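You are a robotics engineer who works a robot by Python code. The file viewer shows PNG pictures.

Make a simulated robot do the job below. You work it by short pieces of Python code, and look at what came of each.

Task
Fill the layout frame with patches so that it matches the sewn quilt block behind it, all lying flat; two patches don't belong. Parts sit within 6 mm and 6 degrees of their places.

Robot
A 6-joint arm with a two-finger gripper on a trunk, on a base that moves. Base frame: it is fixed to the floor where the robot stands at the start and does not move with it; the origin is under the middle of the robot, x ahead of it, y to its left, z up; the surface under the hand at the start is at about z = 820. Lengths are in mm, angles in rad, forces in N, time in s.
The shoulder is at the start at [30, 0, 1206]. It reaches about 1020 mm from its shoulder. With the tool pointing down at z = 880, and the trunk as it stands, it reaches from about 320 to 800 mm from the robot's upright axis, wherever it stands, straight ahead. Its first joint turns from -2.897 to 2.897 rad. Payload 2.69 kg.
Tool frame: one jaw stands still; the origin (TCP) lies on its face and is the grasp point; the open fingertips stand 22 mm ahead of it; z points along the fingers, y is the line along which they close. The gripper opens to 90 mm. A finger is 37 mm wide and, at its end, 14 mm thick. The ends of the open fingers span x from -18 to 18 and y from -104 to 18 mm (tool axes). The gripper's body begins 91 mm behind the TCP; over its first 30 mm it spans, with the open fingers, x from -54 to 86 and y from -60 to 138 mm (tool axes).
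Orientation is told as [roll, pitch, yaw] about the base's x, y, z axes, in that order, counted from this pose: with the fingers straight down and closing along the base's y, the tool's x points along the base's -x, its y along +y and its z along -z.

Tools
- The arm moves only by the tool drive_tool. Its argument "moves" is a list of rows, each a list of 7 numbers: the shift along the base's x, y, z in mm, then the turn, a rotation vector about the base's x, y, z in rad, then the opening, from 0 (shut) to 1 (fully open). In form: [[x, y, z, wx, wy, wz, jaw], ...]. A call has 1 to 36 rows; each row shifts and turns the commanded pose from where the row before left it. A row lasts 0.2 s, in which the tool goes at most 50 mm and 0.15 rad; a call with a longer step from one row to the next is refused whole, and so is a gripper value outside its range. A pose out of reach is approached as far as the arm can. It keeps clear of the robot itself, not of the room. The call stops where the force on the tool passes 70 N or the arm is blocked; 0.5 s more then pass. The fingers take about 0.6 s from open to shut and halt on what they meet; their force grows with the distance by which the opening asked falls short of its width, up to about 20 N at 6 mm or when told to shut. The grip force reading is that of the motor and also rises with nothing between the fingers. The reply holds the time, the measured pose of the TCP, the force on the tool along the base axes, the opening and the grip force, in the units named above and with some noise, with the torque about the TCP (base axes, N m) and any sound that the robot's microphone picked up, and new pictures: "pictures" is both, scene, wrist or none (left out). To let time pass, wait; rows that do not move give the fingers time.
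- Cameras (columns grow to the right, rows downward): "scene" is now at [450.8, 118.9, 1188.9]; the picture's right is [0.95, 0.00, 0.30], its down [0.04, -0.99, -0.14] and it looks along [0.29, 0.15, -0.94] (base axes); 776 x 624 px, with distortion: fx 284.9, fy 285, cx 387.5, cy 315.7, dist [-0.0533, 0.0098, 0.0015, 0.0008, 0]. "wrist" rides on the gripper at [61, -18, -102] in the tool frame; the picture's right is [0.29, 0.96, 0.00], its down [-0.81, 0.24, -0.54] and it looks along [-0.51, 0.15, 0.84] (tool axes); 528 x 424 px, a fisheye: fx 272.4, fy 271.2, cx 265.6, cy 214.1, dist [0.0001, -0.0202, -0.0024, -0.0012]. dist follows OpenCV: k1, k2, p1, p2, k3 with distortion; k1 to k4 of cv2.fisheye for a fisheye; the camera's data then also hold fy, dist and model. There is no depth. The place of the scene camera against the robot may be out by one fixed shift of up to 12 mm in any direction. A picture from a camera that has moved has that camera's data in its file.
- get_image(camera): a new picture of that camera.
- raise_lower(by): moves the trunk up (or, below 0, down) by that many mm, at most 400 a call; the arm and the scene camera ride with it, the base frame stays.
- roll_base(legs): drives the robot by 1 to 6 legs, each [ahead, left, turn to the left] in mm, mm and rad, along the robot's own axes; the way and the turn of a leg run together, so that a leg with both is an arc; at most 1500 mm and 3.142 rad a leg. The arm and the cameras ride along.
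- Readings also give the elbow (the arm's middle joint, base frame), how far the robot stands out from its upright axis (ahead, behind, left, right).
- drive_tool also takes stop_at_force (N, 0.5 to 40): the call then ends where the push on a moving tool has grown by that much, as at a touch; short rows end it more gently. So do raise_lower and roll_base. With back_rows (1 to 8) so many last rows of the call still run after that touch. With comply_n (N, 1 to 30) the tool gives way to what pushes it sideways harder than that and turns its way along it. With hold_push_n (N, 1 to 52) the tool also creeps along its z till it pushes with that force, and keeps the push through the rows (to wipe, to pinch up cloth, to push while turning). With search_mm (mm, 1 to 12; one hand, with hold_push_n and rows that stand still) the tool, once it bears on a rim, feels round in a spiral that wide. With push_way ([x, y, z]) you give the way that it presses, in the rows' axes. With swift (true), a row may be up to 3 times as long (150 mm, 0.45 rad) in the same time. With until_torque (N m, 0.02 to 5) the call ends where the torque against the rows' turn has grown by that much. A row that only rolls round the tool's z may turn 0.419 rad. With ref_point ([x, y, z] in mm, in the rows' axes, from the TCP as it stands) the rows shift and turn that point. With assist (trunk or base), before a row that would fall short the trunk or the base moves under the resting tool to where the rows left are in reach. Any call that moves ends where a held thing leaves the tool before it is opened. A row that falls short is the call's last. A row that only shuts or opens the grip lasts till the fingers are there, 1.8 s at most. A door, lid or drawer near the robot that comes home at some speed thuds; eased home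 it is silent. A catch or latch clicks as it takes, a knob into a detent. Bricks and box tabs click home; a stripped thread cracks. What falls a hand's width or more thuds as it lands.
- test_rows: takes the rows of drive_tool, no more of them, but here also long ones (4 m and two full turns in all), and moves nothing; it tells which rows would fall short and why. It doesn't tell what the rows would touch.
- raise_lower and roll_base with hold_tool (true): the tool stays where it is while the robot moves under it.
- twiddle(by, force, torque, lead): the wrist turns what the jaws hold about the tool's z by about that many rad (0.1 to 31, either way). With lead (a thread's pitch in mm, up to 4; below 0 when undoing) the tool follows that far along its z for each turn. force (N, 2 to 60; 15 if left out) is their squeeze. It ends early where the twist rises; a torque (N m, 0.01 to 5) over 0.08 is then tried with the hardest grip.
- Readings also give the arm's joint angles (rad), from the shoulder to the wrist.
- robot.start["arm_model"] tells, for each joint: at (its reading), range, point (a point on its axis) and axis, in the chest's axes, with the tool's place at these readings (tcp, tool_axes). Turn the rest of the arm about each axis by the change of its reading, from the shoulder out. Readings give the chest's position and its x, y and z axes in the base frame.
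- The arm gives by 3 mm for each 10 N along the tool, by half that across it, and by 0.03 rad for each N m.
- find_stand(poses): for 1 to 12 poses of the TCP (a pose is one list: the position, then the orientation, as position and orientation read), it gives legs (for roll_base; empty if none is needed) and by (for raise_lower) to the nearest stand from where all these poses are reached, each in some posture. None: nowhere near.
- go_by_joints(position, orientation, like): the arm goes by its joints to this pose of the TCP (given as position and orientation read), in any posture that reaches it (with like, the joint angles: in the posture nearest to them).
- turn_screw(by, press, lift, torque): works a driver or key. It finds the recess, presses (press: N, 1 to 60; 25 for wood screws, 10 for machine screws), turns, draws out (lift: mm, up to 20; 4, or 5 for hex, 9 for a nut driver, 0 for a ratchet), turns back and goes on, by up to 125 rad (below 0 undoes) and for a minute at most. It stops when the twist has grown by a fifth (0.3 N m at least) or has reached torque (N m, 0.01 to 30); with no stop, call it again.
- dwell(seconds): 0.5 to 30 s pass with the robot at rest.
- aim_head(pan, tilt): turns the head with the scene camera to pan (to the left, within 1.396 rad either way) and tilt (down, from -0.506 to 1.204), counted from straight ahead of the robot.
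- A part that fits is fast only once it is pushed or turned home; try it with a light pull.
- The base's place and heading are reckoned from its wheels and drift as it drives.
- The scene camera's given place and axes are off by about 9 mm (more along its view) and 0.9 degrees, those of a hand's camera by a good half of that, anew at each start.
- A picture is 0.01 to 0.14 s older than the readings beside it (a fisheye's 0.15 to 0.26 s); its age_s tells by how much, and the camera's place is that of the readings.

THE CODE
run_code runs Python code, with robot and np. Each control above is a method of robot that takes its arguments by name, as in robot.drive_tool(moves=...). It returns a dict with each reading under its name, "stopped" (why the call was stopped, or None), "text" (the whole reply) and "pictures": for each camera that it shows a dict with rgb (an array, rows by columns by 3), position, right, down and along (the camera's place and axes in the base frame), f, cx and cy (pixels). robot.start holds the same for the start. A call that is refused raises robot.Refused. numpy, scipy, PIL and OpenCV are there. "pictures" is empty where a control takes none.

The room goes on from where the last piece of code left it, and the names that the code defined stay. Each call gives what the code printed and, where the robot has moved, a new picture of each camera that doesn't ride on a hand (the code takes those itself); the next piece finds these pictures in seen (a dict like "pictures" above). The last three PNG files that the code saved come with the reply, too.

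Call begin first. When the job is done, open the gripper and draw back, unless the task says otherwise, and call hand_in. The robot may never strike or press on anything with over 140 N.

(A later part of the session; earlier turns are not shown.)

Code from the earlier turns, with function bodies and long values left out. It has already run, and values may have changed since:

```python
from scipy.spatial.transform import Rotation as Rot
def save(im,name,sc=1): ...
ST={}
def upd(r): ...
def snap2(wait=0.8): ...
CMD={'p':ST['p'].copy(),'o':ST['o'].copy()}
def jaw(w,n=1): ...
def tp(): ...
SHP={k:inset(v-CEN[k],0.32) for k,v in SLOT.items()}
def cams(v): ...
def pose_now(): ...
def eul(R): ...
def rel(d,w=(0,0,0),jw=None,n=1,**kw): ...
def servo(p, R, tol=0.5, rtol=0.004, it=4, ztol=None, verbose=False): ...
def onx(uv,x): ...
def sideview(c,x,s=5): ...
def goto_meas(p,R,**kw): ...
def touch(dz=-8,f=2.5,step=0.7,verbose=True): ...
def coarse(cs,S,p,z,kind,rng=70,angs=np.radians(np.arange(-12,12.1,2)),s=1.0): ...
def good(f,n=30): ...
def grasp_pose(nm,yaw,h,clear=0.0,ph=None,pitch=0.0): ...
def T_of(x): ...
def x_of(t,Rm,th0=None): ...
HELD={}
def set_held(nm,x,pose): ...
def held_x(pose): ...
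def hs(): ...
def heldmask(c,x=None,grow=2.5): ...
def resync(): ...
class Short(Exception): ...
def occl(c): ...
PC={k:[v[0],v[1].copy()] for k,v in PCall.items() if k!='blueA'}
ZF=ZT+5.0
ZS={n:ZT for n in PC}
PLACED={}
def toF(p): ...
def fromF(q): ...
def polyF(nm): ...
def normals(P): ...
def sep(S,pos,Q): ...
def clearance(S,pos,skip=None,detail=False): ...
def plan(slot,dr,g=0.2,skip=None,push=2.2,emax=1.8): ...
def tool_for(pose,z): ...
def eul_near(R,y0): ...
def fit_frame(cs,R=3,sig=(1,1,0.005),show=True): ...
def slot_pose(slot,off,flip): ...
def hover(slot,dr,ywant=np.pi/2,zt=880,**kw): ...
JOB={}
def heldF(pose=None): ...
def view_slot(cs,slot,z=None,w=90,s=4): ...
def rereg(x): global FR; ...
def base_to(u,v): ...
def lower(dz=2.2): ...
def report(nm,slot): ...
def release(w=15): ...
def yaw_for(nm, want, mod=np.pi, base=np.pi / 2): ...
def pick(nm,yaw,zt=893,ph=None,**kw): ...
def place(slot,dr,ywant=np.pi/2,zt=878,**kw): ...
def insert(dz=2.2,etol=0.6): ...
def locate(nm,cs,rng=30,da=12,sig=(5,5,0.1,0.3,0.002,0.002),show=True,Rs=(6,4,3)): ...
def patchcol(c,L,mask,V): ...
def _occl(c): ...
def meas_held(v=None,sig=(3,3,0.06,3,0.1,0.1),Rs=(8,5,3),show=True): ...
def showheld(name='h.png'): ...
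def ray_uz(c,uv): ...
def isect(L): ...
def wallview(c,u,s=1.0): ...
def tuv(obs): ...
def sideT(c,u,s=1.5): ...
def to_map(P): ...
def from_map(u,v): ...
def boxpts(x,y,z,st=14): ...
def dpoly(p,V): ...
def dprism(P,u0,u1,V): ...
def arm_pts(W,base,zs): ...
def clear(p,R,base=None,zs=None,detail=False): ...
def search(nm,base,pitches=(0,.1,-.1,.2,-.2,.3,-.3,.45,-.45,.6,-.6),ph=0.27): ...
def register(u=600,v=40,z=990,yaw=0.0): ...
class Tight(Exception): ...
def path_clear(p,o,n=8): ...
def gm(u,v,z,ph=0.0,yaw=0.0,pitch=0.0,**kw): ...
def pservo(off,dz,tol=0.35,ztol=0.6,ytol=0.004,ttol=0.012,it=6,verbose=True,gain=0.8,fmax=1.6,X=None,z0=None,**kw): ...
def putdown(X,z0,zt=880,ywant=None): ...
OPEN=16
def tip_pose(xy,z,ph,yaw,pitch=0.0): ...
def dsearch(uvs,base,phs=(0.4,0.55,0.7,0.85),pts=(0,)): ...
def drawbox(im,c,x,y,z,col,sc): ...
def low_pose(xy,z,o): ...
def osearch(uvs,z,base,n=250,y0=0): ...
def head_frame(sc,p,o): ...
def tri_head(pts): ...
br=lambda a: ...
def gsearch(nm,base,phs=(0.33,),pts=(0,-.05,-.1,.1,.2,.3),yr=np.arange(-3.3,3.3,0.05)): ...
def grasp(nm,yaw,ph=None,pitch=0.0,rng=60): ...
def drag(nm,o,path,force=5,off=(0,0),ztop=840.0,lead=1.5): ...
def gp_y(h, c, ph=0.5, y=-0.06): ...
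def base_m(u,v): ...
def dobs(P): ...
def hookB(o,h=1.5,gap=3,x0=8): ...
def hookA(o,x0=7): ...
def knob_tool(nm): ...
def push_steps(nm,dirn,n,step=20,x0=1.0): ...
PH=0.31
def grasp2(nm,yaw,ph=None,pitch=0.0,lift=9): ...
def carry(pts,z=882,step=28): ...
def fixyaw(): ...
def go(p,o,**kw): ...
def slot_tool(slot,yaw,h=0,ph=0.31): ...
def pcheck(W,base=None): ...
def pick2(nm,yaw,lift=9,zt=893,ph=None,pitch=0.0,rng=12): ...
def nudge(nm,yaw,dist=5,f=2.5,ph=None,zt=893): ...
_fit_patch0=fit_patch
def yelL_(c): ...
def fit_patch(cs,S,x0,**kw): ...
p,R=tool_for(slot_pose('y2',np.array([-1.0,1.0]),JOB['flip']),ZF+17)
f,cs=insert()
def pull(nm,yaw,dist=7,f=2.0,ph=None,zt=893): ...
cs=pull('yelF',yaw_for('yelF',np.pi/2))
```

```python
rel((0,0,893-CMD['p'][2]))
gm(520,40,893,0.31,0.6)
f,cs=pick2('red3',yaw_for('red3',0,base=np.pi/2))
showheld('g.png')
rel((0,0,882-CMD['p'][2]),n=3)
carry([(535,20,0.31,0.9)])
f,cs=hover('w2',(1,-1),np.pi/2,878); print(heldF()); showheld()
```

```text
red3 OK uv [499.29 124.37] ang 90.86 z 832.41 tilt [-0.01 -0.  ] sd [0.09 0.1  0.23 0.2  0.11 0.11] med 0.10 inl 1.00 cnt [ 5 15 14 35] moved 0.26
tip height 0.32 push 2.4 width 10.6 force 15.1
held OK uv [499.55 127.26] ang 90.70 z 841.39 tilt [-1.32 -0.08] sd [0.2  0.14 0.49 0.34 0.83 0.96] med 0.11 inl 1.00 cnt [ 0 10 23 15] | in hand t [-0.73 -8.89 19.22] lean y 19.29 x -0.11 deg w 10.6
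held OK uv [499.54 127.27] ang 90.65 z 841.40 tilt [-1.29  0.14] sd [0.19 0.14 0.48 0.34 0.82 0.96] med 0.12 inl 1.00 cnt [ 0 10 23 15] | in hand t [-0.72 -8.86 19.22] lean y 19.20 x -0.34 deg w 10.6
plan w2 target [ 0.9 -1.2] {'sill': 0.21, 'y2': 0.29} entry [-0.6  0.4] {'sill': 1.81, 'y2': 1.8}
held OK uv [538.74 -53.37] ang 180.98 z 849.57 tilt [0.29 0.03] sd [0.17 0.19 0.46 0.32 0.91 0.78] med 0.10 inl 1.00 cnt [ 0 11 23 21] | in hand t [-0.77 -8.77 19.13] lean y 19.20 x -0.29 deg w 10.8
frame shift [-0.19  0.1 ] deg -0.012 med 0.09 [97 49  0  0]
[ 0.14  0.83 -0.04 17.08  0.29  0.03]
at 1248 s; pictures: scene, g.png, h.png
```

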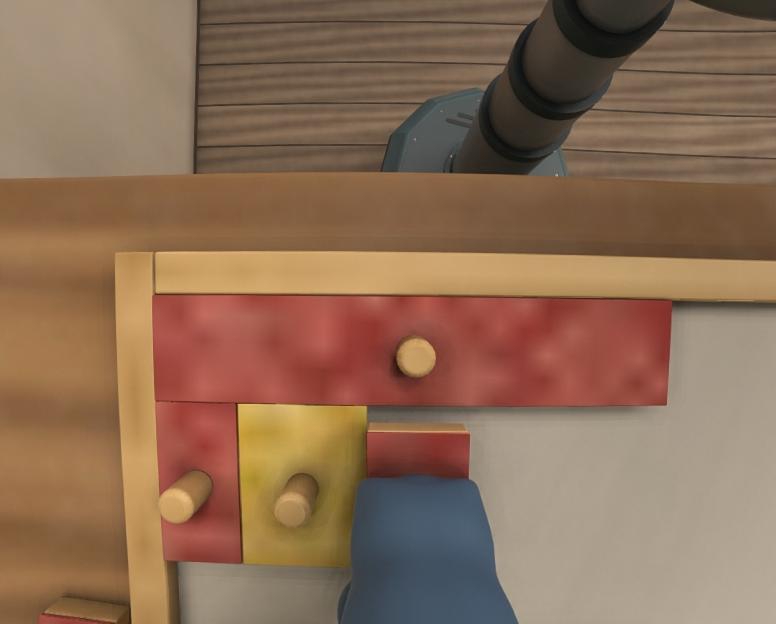

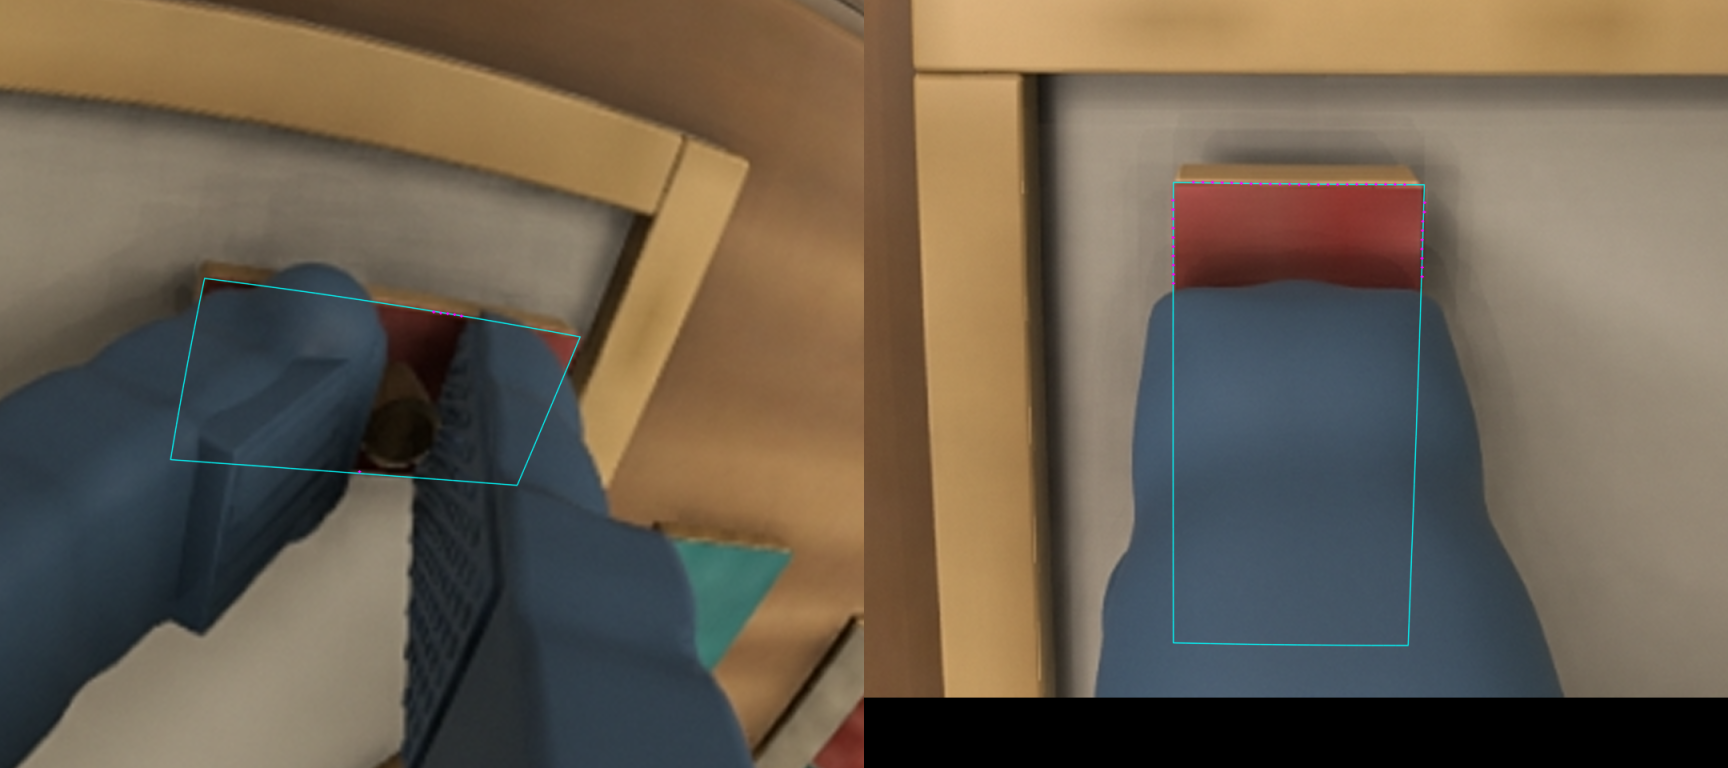

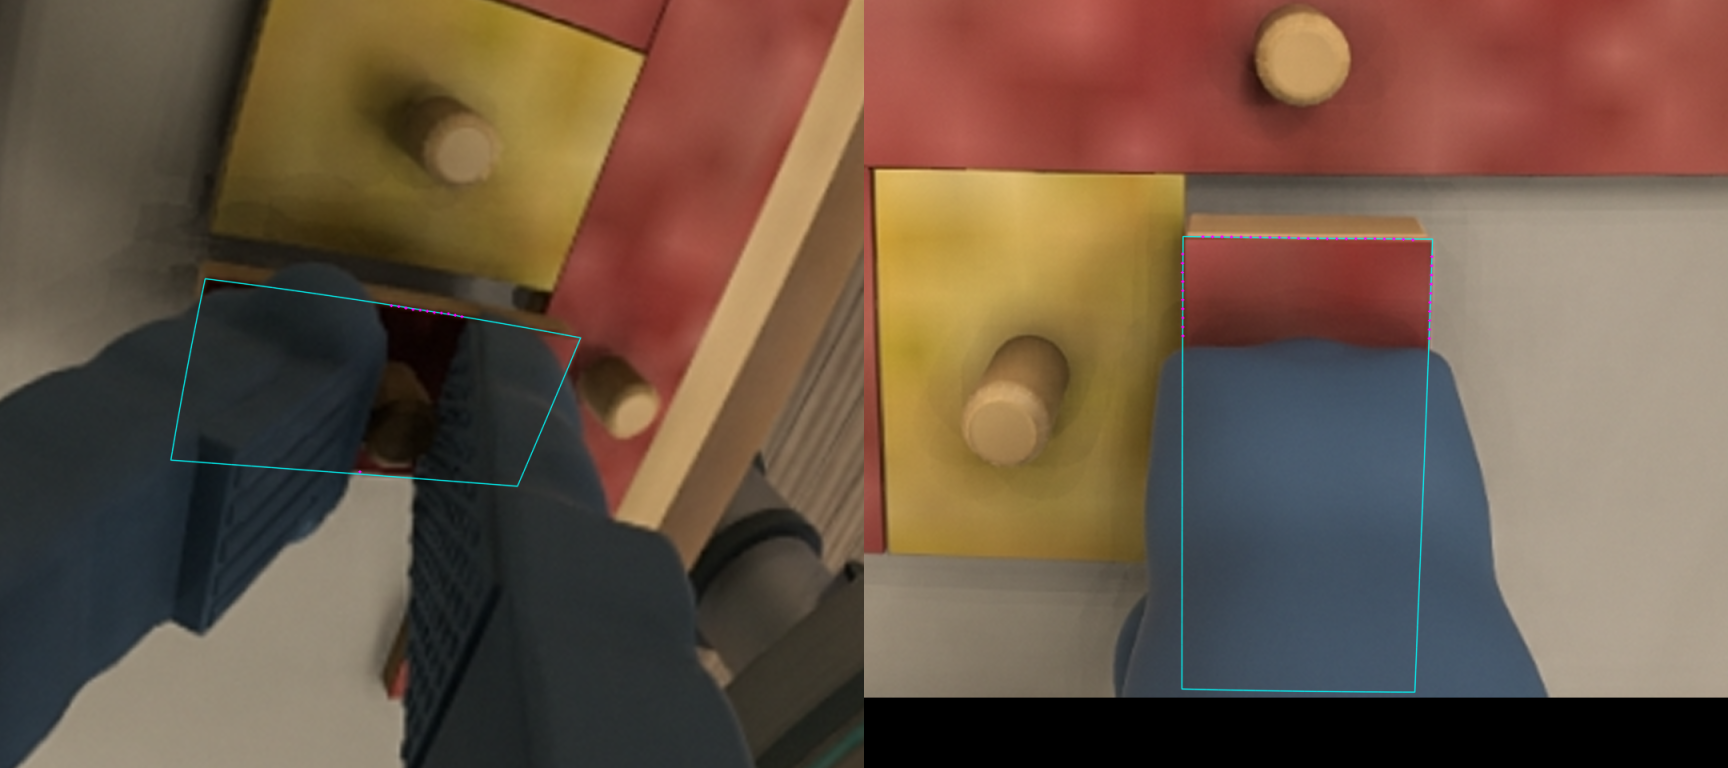

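```python
TUCK=[0]
def release(w=15):
    nm=HELD['nm']; x=held_x(tp()); r=jaw(w,1); upd(robot.dwell(seconds=0.5)); print('open',r['grip_width'],ST['r']['mean force'],heldF())
    PC[nm][1]=x[:3].copy(); ZS[nm]=ZF; PLACED[JOB['slot']]=nm; HELD.clear()
    if TUCK[0]:
        yaw=CMD['o'][2]; yh=np.array([-np.sin(yaw),np.cos(yaw),0]); q0=pose_now()[0]
        r=rel(yh*TUCK[0],n=int(TUCK[0]/0.6),stop_at_force=2); upd(robot.dwell(seconds=0.5)); print('tuck',bool(r['stopped']),ST['r']['mean force'],(pose_now()[0]-q0).round(2))
        rel(-yh*1.2,n=2)
    rel((0,0,6),n=2); rel((0,0,22),jw=OPEN)
    cs=cams(snap2()); f=locate(nm,cs,0,sig=(2,2,0.05,1.5,0.03,0.03),Rs=(5,3)); fit_frame(cs); report(nm,JOB['slot']); return f,cs
TUCK[0]=5.5
JOB['e']=np.array([-1.0,1.0]); JOB['t']=np.array([0.9,-1.2])
f,cs=insert()
save(view_slot(cs,'w2'),'a.png')
```

```text
entry [-1.46  1.45 -0.04 10.38  0.29  0.03]
down  [-1.85 -0.11 -0.04  1.48  0.29  0.03]
home  True [ 1.14 -1.2  -0.05  2.73  0.31 -0.02] [0.85, 0.47, -0.24]
open 14.6 [0.07, -0.29, -0.05] [ 1.76 -1.35 -0.04  2.88  0.35  0.04]
STOPPED stopped in row 9: the force on the tool changed by as much as was asked; the commanded pose now lies on the row's line, as far along as the tool got
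tuck True [1.85, 0.06, 0.54] [-3.24 -0.4  -0.25]
red3 OK uv [537.04 -54.69] ang 180.93 z 832.66 tilt [0.68 0.2 ] sd [0.17 0.15 0.43 0.49 0.91 1.15] med 0.11 inl 1.00 cnt [ 0 17  9 32] moved 0.42
frame shift [-0.21  0.03] deg 0.001 med 0.08 [102  52   0   0]
>> w2 off [ 1.43 -0.89] deg -0.08 {'sill': 0.5, 'y2': -0.19}
at 1264 s; pictures: scene, a.png
```

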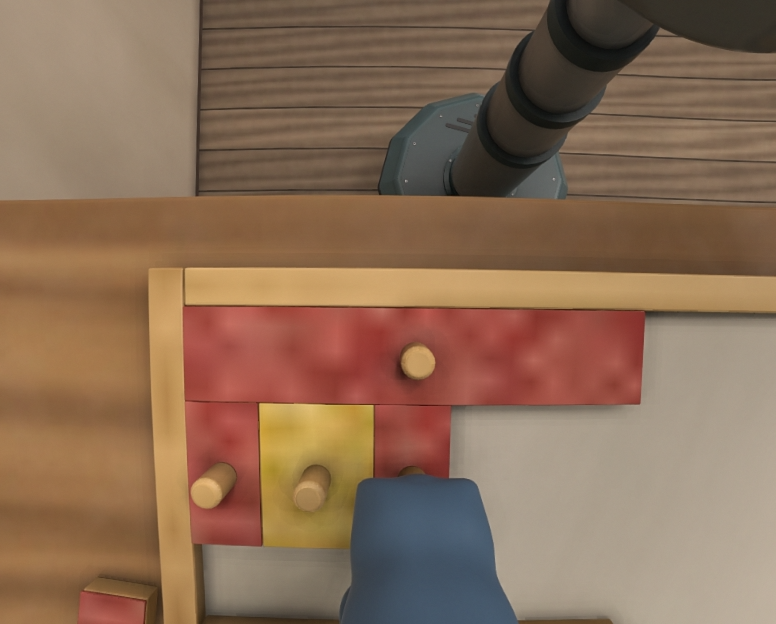

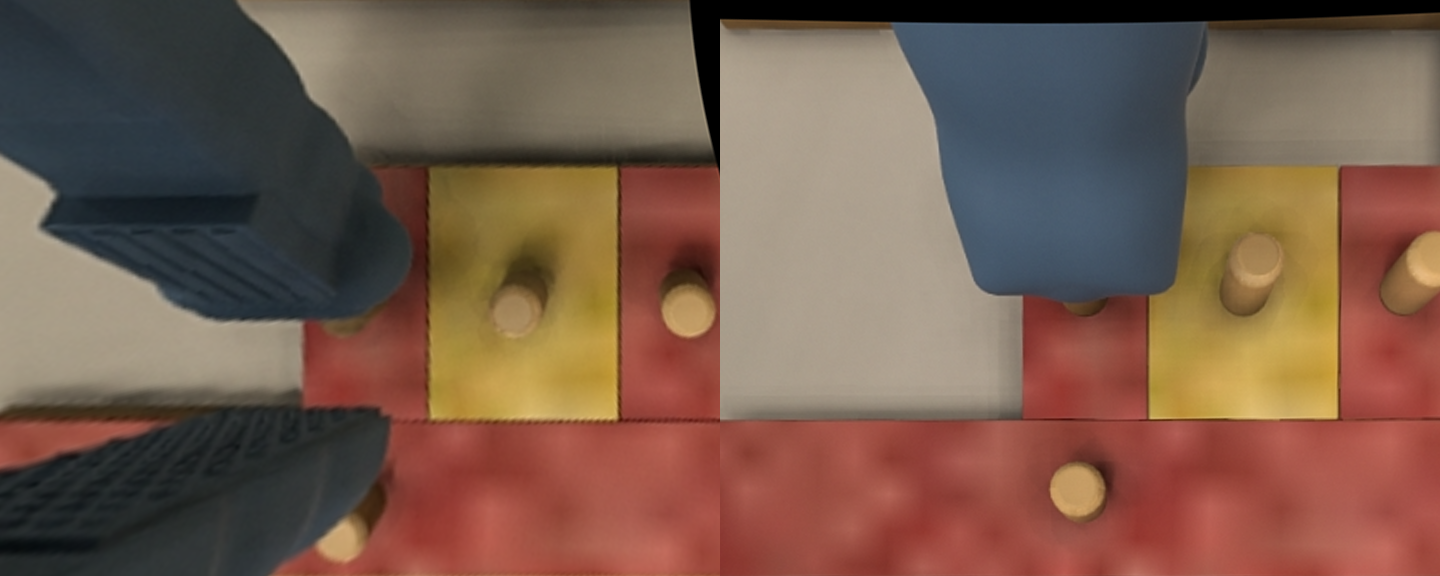

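```python
rel((0,0,893-CMD['p'][2]))
gm(500,150,893,0.31,0.3)
print(clear(*grasp_pose('redF2',yaw_for('redF2',0,base=np.pi/2),0,0),detail=True))
f,cs=pick2('redF2',yaw_for('redF2',0,base=np.pi/2))
showheld('g.png'); locate('yelL',cs,0)
rel((0,0,882-CMD['p'][2]),n=3)
carry([(480,200,0.31,0.2),(515,90,0.31,1.0)])
f,cs=hover('doorR',(1,-1),np.pi/2,878); print(heldF()); showheld()
```

```text
{'head-easel': 65, 'body-table': 73, 'fing-easel': 83}
redF2 OK uv [454.73 311.61] ang -89.58 z 827.38 tilt [-0.01  0.01] sd [0.06 0.07 0.11 0.17 0.11 0.11] med 0.11 inl 1.00 cnt [23 60 14 25] moved 1.89
tip height 0.34 push 2.6 width 10.6 force 19.7
held OK uv [454.3  313.82] ang -88.83 z 836.36 tilt [-0.14  0.59] sd [0.09 0.07 0.17 0.32 0.4  0.55] med 0.12 inl 1.00 cnt [28 50  6 12] | in hand t [-0.08 -8.8  19.7 ] lean y 17.89 x -0.91 deg w 10.6
held OK uv [454.3 313.8] ang -88.83 z 836.37 tilt [-0.21  0.5 ] sd [0.09 0.07 0.17 0.32 0.41 0.55] med 0.11 inl 1.00 cnt [28 50  6 12] | in hand t [-0.08 -8.81 19.68] lean y 17.98 x -0.84 deg w 10.6
yelL OK uv [517.51 381.25] ang -0.50 z 827.59 tilt [ 0.   -0.05] sd [0.13 0.06 0.15 0.14 0.11 0.1 ] med 0.11 inl 0.89 cnt [ 9 24 18 24] moved 0.22
plan doorR target [ 0.8 -0.6] {'B': 0.22, 'sill': 0.27} entry [-0.8  1. ] {'B': 1.82, 'sill': 1.87}
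held OK uv [516.97  64.12] ang 1.33 z 848.74 tilt [ 0.7 -0.1] sd [0.07 0.1  0.18 0.3  0.46 0.42] med 0.13 inl 0.99 cnt [28 39  7 18] | in hand t [-0.29 -8.9  19.86] lean y 18.01 x 0.01 deg w 10.6
frame shift [-0.16  0.02] deg -0.023 med 0.05 [29  0  0 58]
[-1.72  1.14  0.31 16.25  0.7  -0.1 ]
at 1295 s; pictures: scene, g.png, h.png
```

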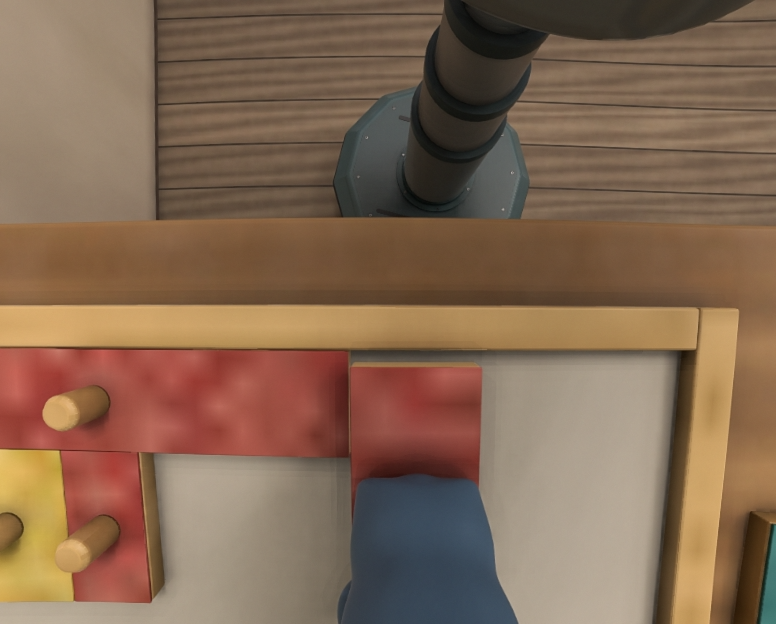

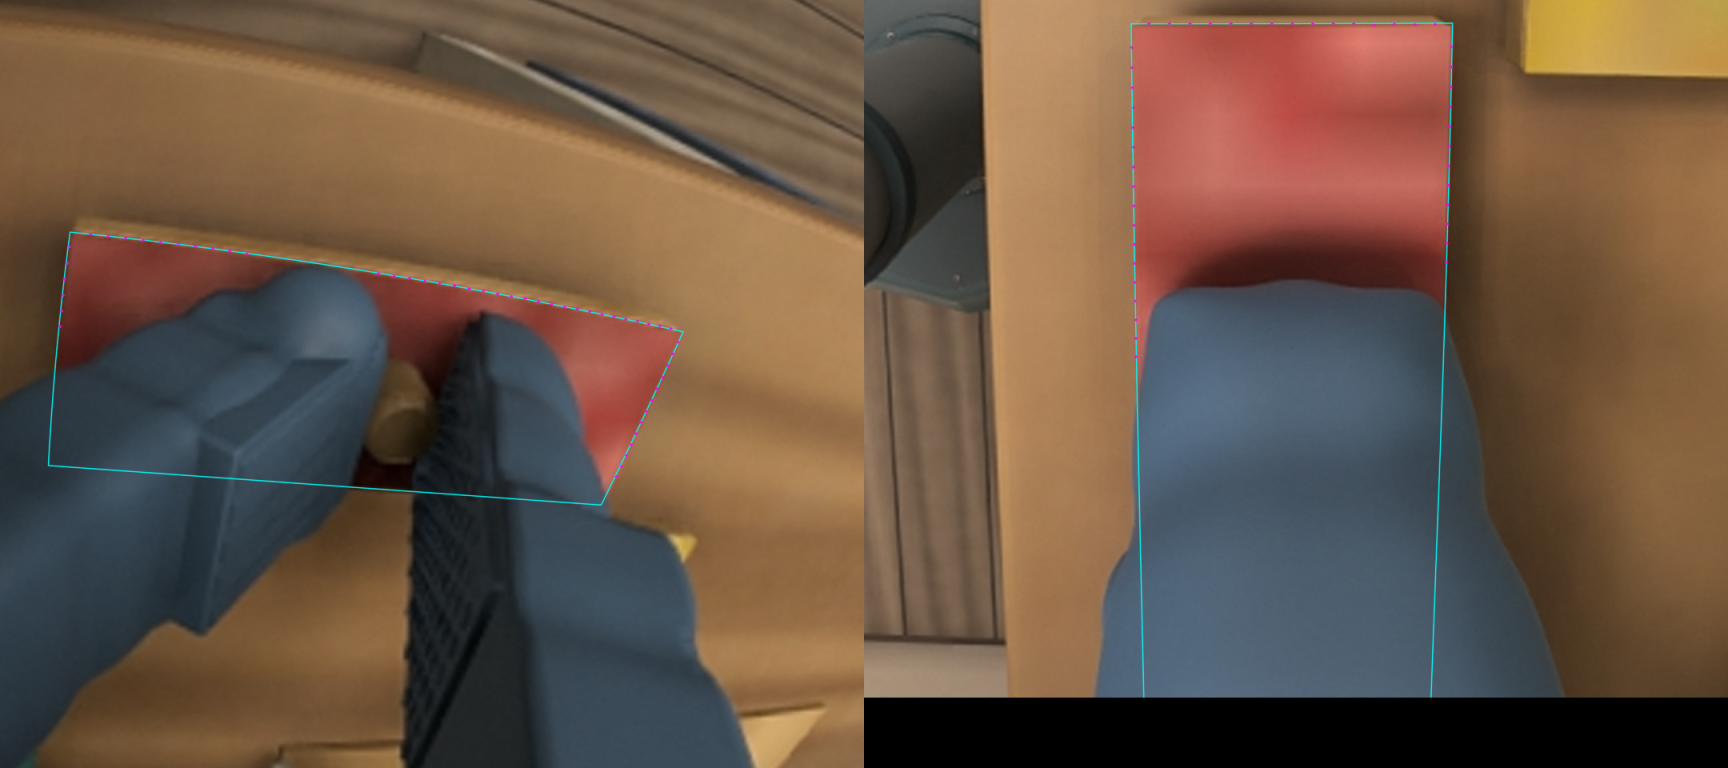

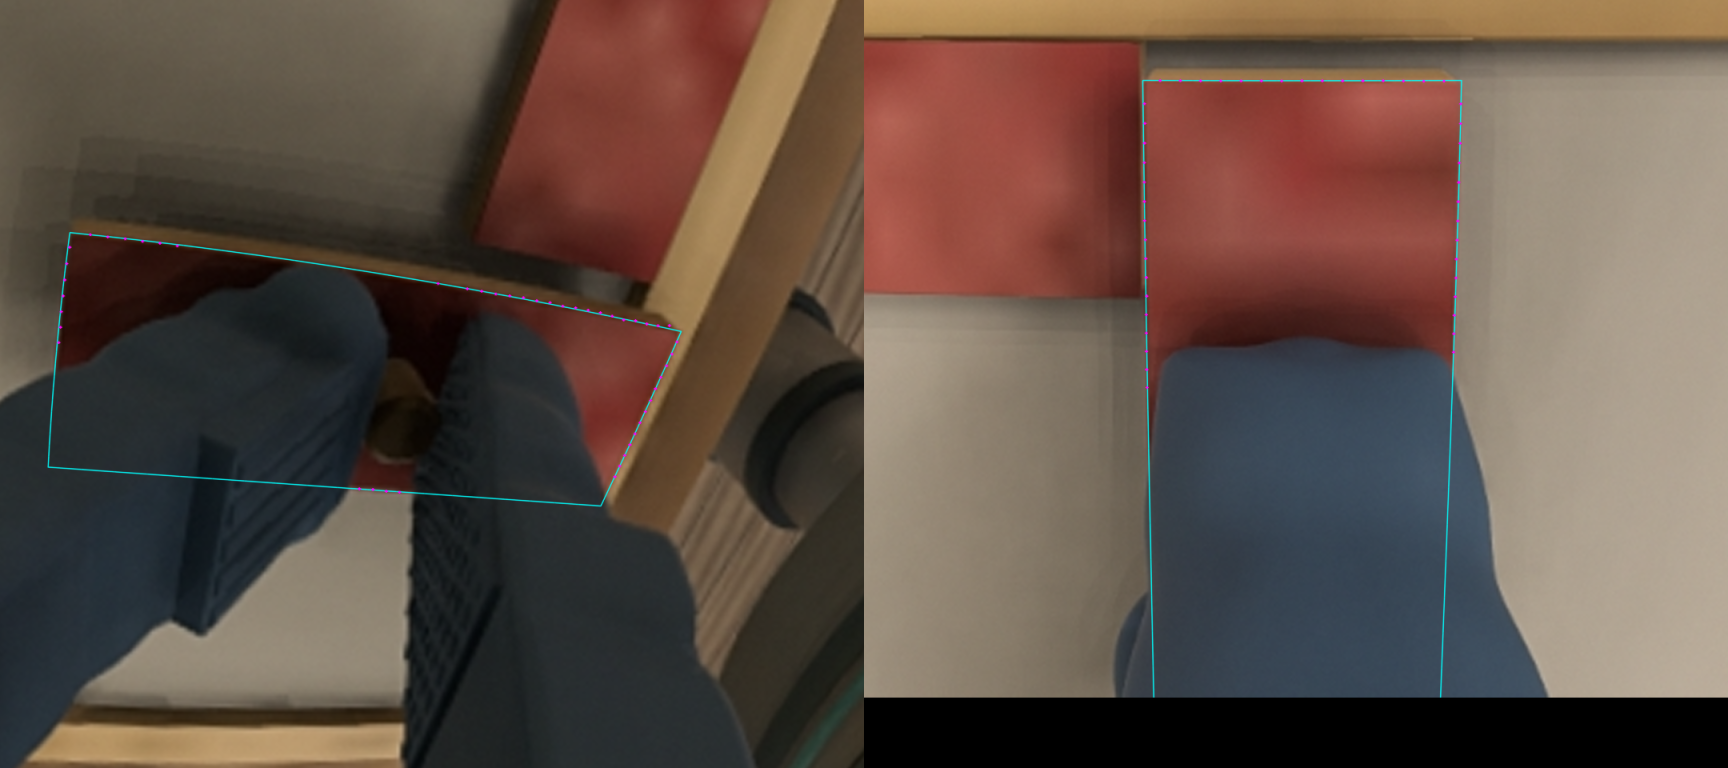

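```python
JOB['e']=np.array([-1.3,1.5]); JOB['t']=np.array([0.9,-0.6])
f,cs=insert()
save(view_slot(cs,'doorR'),'a.png')
```

```text
entry [-0.99  1.87 -0.19 10.79  0.09  0.31]
down  [-1.55  2.1  -0.2   2.58  0.1   0.33]
home  True [ 1.18 -0.53 -0.21  2.17  0.1   0.44] [0.07, 0.07, -0.33]
open 15.6 [0.04, 0.07, 0.37] [ 1.38 -0.63 -0.2   2.11  0.22  0.01]
STOPPED stopped in row 9: the force on the tool changed by as much as was asked; the commanded pose now lies on the row's line, as far along as the tool got
tuck True [1.34, 0.72, 0.03] [-3.96 -0.77  0.43]
redF2 OK uv [515.31  61.45] ang 1.73 z 831.71 tilt [1.09 2.03] sd [0.08 0.11 0.19 0.4  0.72 0.55] med 0.22 inl 0.93 cnt [20 52 13 25] moved 0.26
frame shift [-0.14 -0.03] deg -0.024 med 0.06 [35  0  0 61]
>> doorR off [ 0.92 -0.56] deg 0.71 {'B': 0.02, 'sill': -0.49}
at 1313 s; pictures: scene, a.png
```

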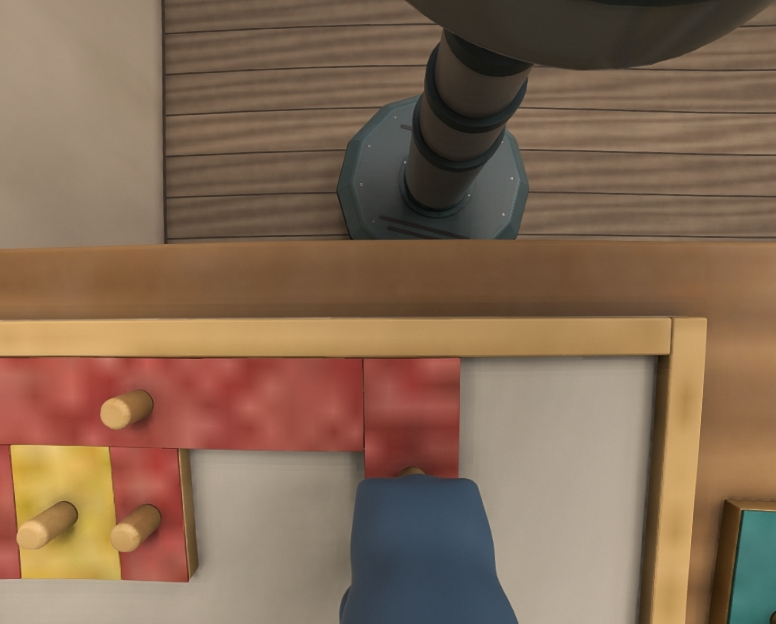

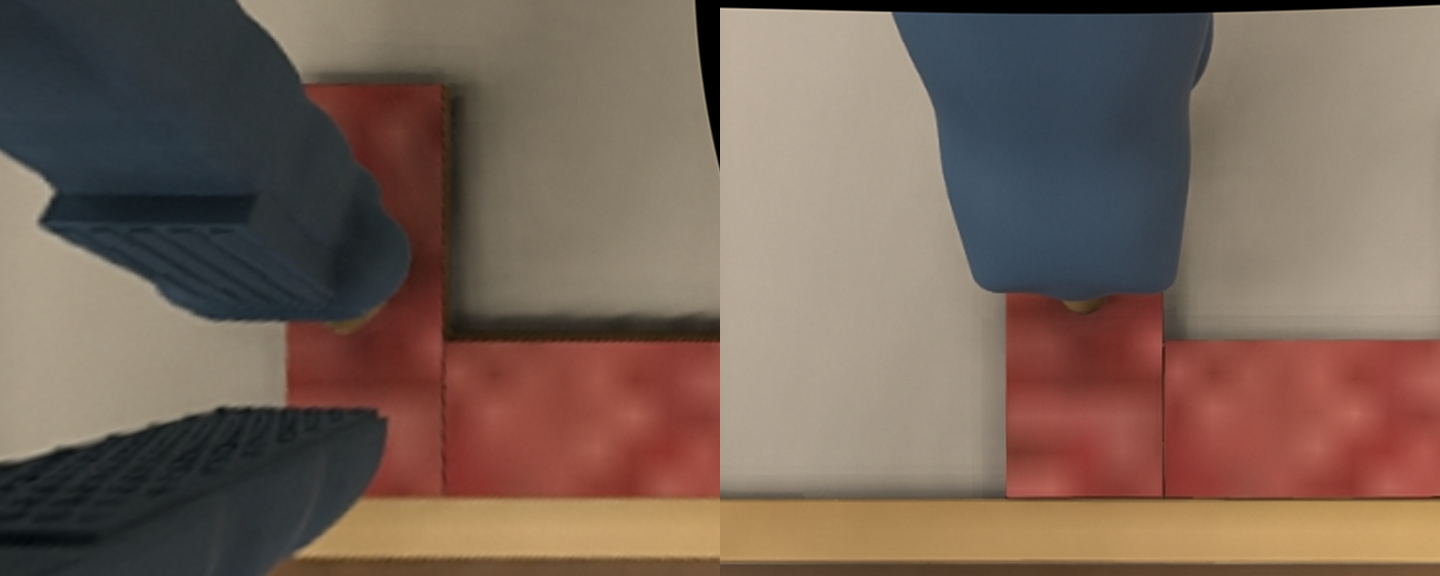

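```python
y=yaw_for('teal',np.pi/2); print(clear(*grasp_pose('teal',y,0,0),detail=True))
f,cs=pick2('teal',y)
showheld('g.png'); locate('redF2',cs,0); report('redF2','doorR')
rel((0,0,882-CMD['p'][2]),n=3)
f,cs=hover('door',(1,-1),np.pi/2,878); print(heldF()); showheld()
locate('redF2',cs,0); report('redF2','doorR')
```

```text
{'fing-easel': 69, 'body-table': 73, 'body-easel': 91}
teal OK uv [586.59 236.64] ang -2.44 z 827.47 tilt [0. 0.] sd [0.07 0.07 0.11 0.17 0.11 0.11] med 0.05 inl 1.00 cnt [27 53 15 18] moved 0.4
tip height 0.30 push 3.5 width 10.5 force 19.8
held OK uv [583.92 236.21] ang -1.07 z 835.26 tilt [0.01 0.01] sd [0.07 0.16 0.22 0.47 0.41 0.59] med 0.12 inl 1.00 cnt [33 47  8 11] | in hand t [ 0.42 -8.84 19.62] lean y 18.05 x -0.00 deg w 10.5
held OK uv [583.93 236.23] ang -1.04 z 835.22 tilt [0.07 0.02] sd [0.07 0.16 0.22 0.47 0.41 0.59] med 0.12 inl 1.00 cnt [33 47  8 11] | in hand t [ 0.41 -8.86 19.65] lean y 18.06 x 0.06 deg w 10.5
redF2 BAD None moved None
>> doorR off [ 0.92 -0.56] deg 0.71 {'B': 0.02, 'sill': -0.49}
plan door target [ 0.7 -0.6] {'B': 0.22, 'doorR': 0.22} entry [-0.9  1. ] {'B': 1.82, 'doorR': 1.82}
held OK uv [516.76 107.95] ang 1.34 z 848.83 tilt [-0.03 -0.11] sd [0.07 0.13 0.19 0.41 0.39 0.51] med 0.10 inl 1.00 cnt [33 47  8 11] | in hand t [ 0.39 -8.9  19.71] lean y 18.09 x 0.15 deg w 10.5
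frame shift [-0.11 -0.04] deg -0.023 med 0.04 [27  0  0 46]
[-1.54  1.71  0.33 16.34 -0.03 -0.11]
redF2 OK uv [515.17  61.27] ang 1.43 z 832.67 tilt [0.03 0.05] sd [0.07 0.05 0.09 0.09 0.11 0.09] med 0.24 inl 0.92 cnt [24 75 29 44] moved 0.22
>> doorR off [ 1.1 -0.7] deg 0.42 {'B': -0.02, 'sill': -0.4}
at 1336 s; pictures: scene, g.png, h.png
```

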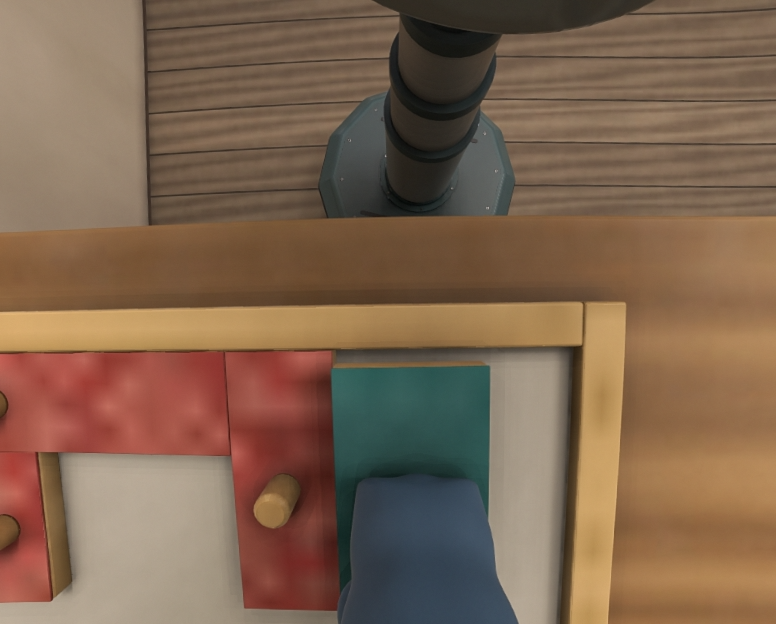

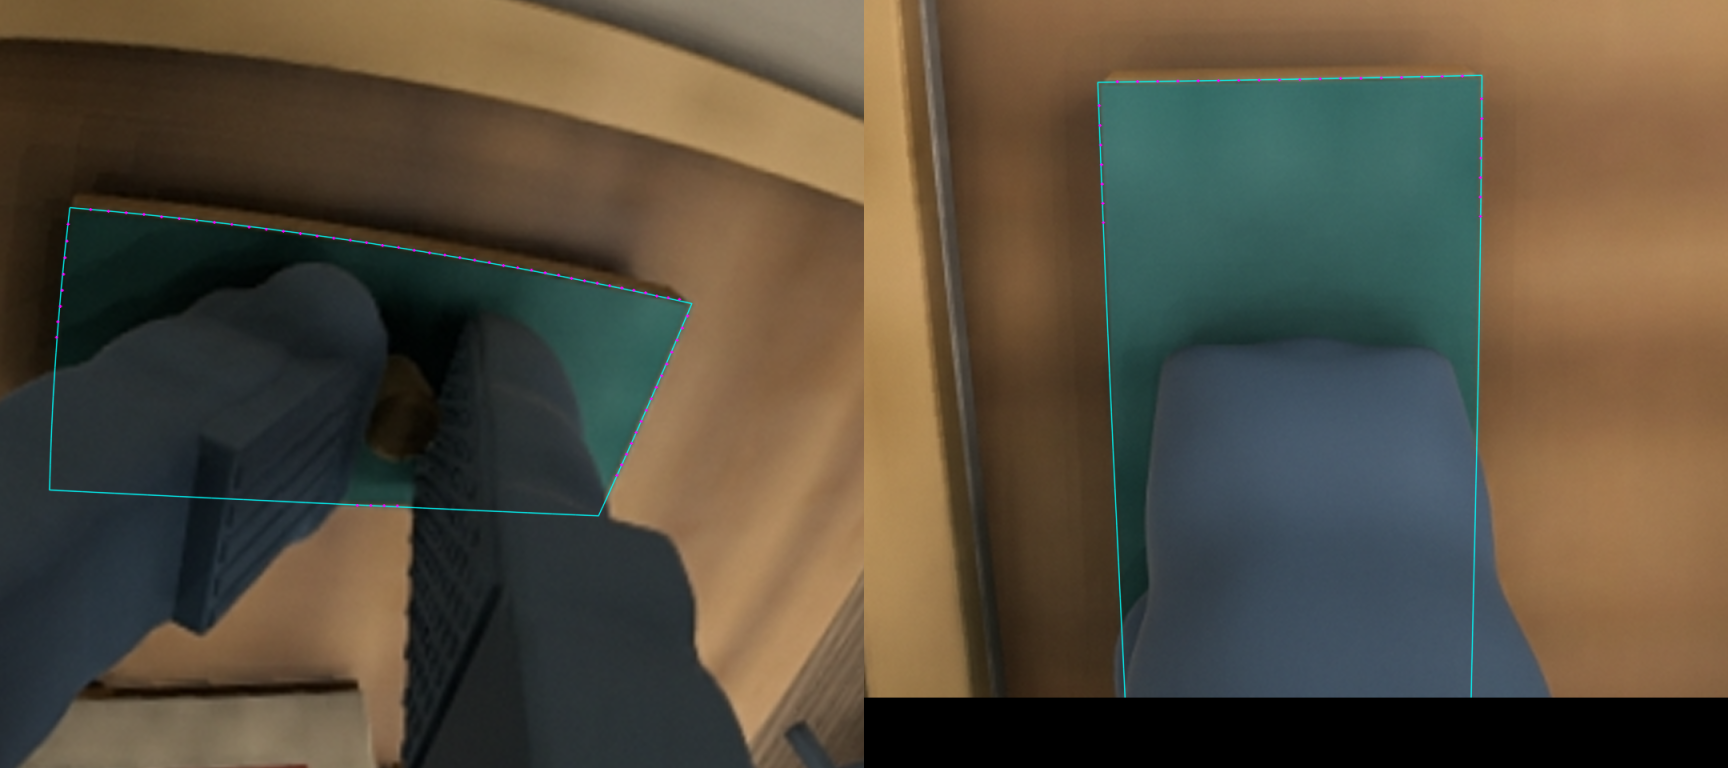

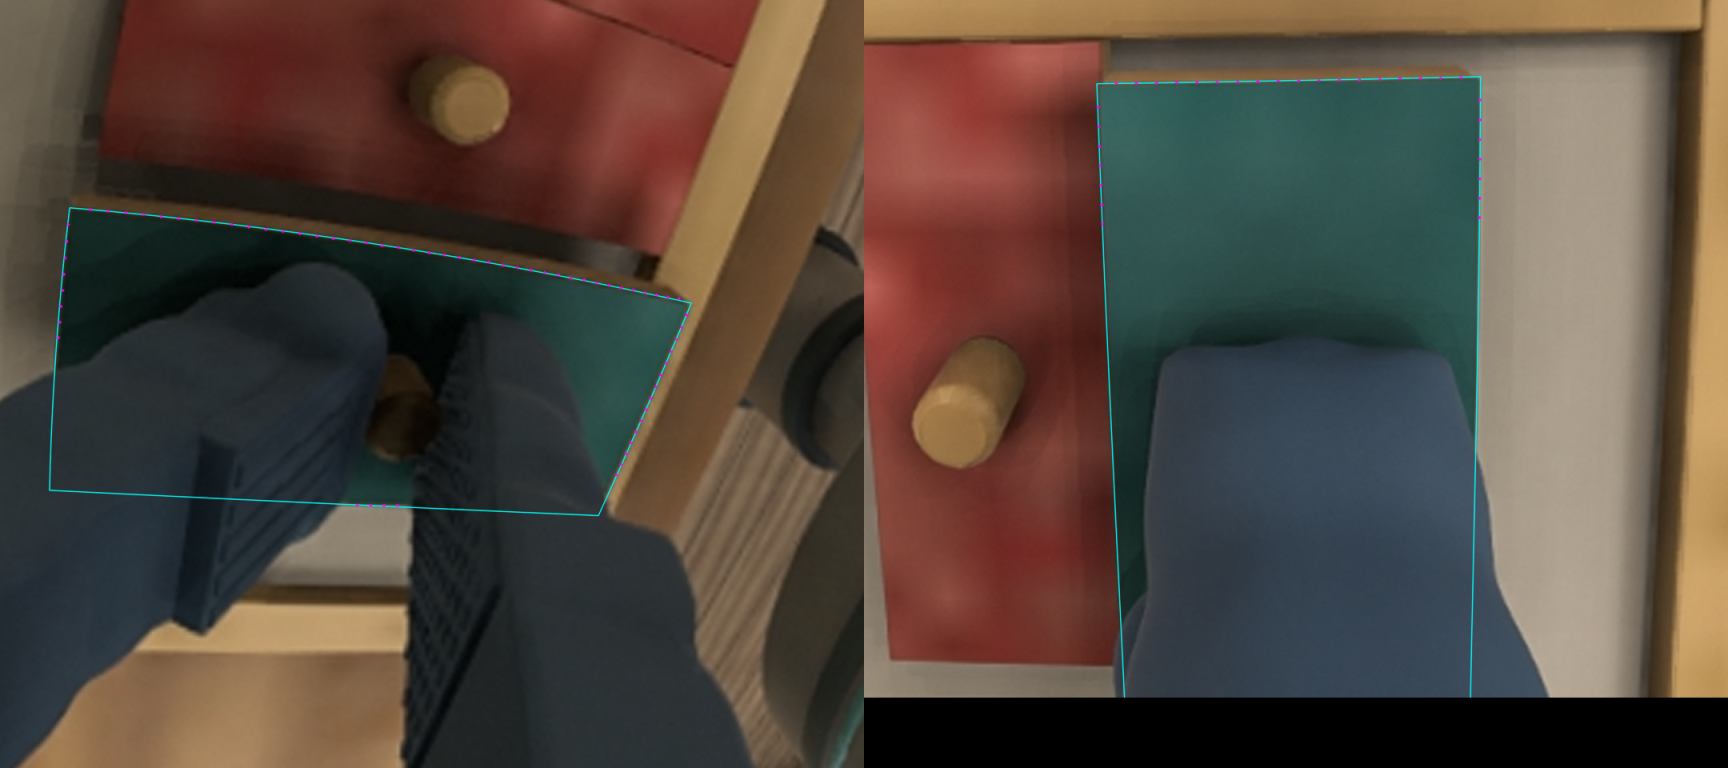

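```python
JOB['e']=np.array([-1.2,1.5]); JOB['t']=np.array([1.5,-0.6])
f,cs=insert()
locate('redF2',cs,0); report('redF2','doorR'); locate('teal',cs,0); report('teal','door')
save(view_slot(cs,'door'),'a.png')
```

```text
entry [-1.55  1.04 -0.17 10.27  0.45  0.06]
down  [-1.73  0.3  -0.17  1.23  0.44  0.1 ]
home  True [ 1.85 -0.5  -0.2   2.2   0.54 -0.36] [0.15, -0.11, -0.48]
open 15.6 [-0.1, -0.16, 0.14] [ 1.8  -0.79 -0.19  2.14  0.53 -0.3 ]
STOPPED stopped in row 9: the force on the tool changed by as much as was asked; the commanded pose now lies on the row's line, as far along as the tool got
tuck True [1.21, 0.3, -0.25] [-3.76 -0.69  0.03]
teal OK uv [514.44 104.62] ang 0.69 z 832.53 tilt [ 0.22 -0.08] sd [0.09 0.15 0.23 0.53 0.55 0.73] med 0.08 inl 0.96 cnt [22 51 14 16] moved 0.2
frame shift [-0.11 -0.03] deg -0.009 med 0.06 [35  0  0 51]
>> door off [ 1.74 -0.67] deg -0.32 {'B': 0.01, 'doorR': -0.68}
redF2 OK uv [515.29  61.14] ang 0.78 z 832.72 tilt [-0.02  0.1 ] sd [0.07 0.05 0.09 0.1  0.11 0.09] med 0.15 inl 0.92 cnt [29 64 28 51] moved 0.18
>> doorR off [ 1.23 -0.58] deg -0.24 {'B': 0.15, 'sill': -0.12, 'door': 0.05}
teal OK uv [514.45 104.63] ang 0.70 z 832.46 tilt [ 0.01 -0.  ] sd [0.08 0.07 0.11 0.18 0.11 0.11] med 0.09 inl 0.96 cnt [22 51 14 16] moved 0.02
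>> door off [ 1.73 -0.66] deg -0.32 {'B': 0.03, 'doorR': 0.07}
at 1354 s; pictures: scene, a.png
```

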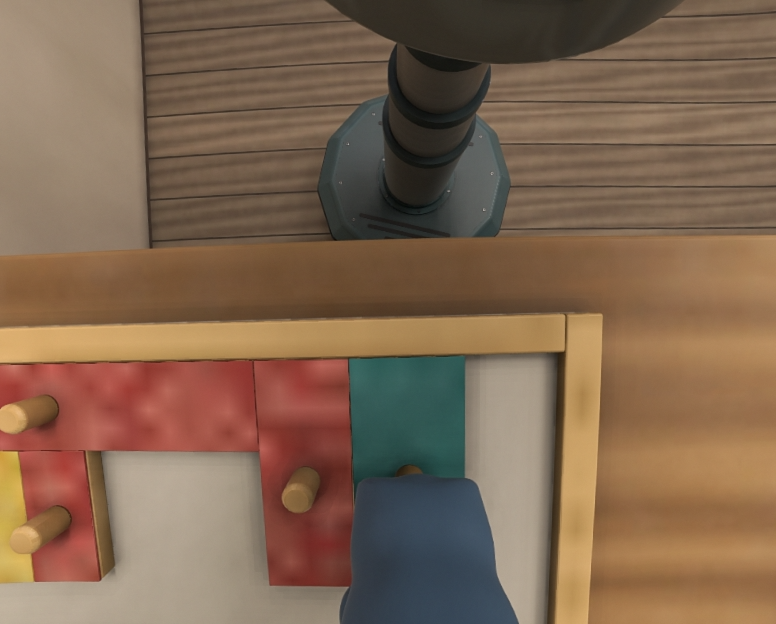

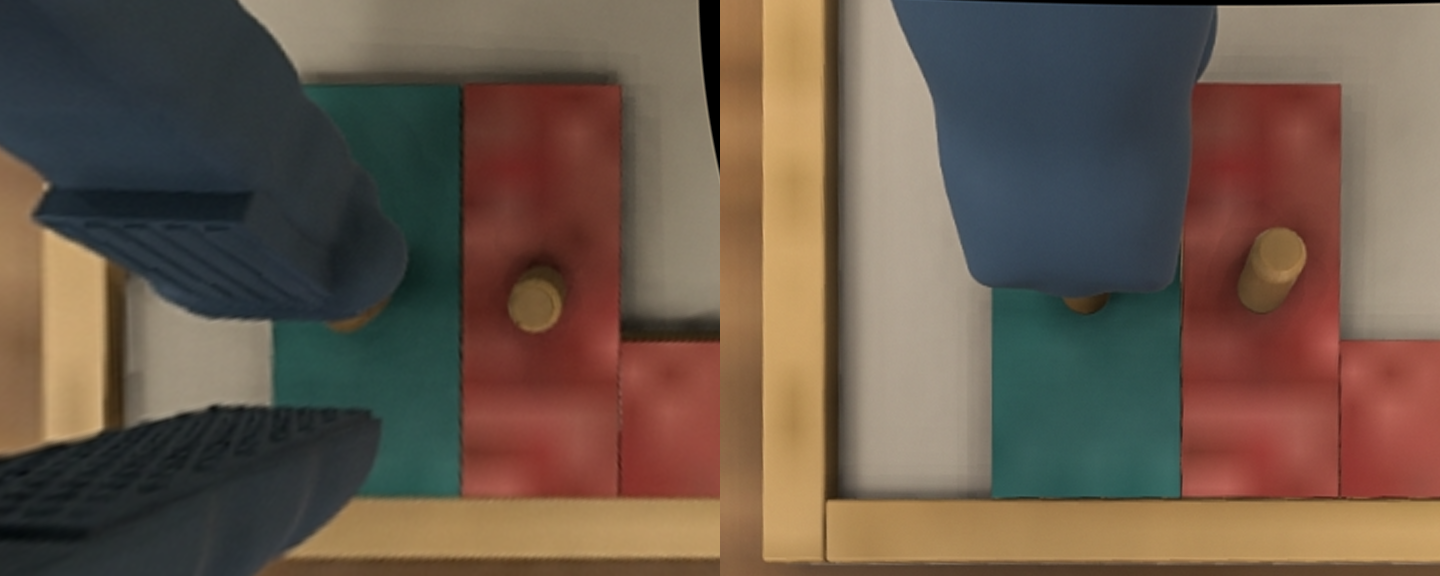

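```python
def insert2(dz=2.2,etol=0.35):
    for k in range(3):
        pservo(JOB['e'],9.3,tol=etol,ztol=0.7,ytol=0.003,verbose=False,it=10); print('entry',heldF())
        q,Q=pose_now(); z=(q+Q@HELD['t'])[2]
        r=rel((0,0,ZF+5.2-z),n=5,stop_at_force=2); upd(robot.dwell(seconds=0.5)); h=heldF(); print('in   ',bool(r['stopped']),h,ST['r']['mean force'])
        if h[3]<6.6 and ST['r']['mean force'][2]<1.0: break
        rel((0,0,4),n=2)
    else: raise RuntimeError('blocked')
    f,cs=meas_held(sig=(1,1,0.02,1,0.03,0.03),Rs=(4,3))
    if not lower(dz): print(heldF(),ST['r']['mean force']); raise RuntimeError('blocked low')
    print('down ',heldF())
    ok=pservo(JOB['t'],dz,verbose=False); print('home ',ok,heldF(),ST['r']['mean force'])
    return release()
y=yaw_for('redF1',np.pi/2); print(clear(*grasp_pose('redF1',y,0,0),detail=True))
f,cs=pick2('redF1',y)
showheld('g.png')
rel((0,0,882-CMD['p'][2]),n=3)
f,cs=hover('doorL',(0,-1),np.pi/2,878); print(heldF()); showheld()
locate('teal',cs,0); report('teal','door')
```

```text
{'fing-easel': 53, 'body-table': 73, 'body-easel': 74}
redF1 OK uv [723.51 251.64] ang 180.79 z 827.27 tilt [-0.01  0.  ] sd [0.07 0.07 0.11 0.18 0.11 0.11] med 0.14 inl 1.00 cnt [13 27 21 61] moved 0.72
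tip height 0.39 push 3.9 width 10.4 force 19.2
held OK uv [721.07 252.39] ang 181.36 z 833.96 tilt [-0.05 -0.31] sd [0.1  0.11 0.23 0.35 0.64 0.6 ] med 0.10 inl 1.00 cnt [ 7 18 15 39] | in hand t [-0.14 -8.94 19.51] lean y 18.41 x 0.04 deg w 10.4
held OK uv [721.04 252.41] ang 181.38 z 833.91 tilt [-0.18 -0.23] sd [0.1  0.12 0.23 0.35 0.63 0.6 ] med 0.10 inl 1.00 cnt [ 7 18 15 39] | in hand t [-0.16 -8.93 19.57] lean y 18.31 x -0.07 deg w 10.4
plan doorL target [-0.  -0.6] {'L': 0.87, 'B': 0.22, 'door': 2.08} entry [0.6 0.7] {'L': 1.47, 'B': 1.52, 'door': 1.49}
held OK uv [515.54 150.41] ang 180.88 z 848.23 tilt [0.24 0.07] sd [0.08 0.16 0.23 0.45 0.46 0.56] med 0.12 inl 0.99 cnt [ 7 18 28 37] | in hand t [-0.12 -8.85 19.62] lean y 18.17 x 0.12 deg w 10.4
frame shift [-0.07 -0.09] deg 0.005 med 0.06 [28  0  0 43]
[-0.02  1.24 -0.13 15.73  0.24  0.07]
teal OK uv [514.27 104.7 ] ang 0.91 z 832.58 tilt [ 0.06 -0.09] sd [0.06 0.05 0.08 0.09 0.11 0.09] med 0.17 inl 0.98 cnt [32 80 28 51] moved 0.19
>> door off [ 1.66 -0.84] deg -0.11 {'B': -0.06, 'doorR': 0.09}
at 1380 s; pictures: scene, g.png, h.png
```

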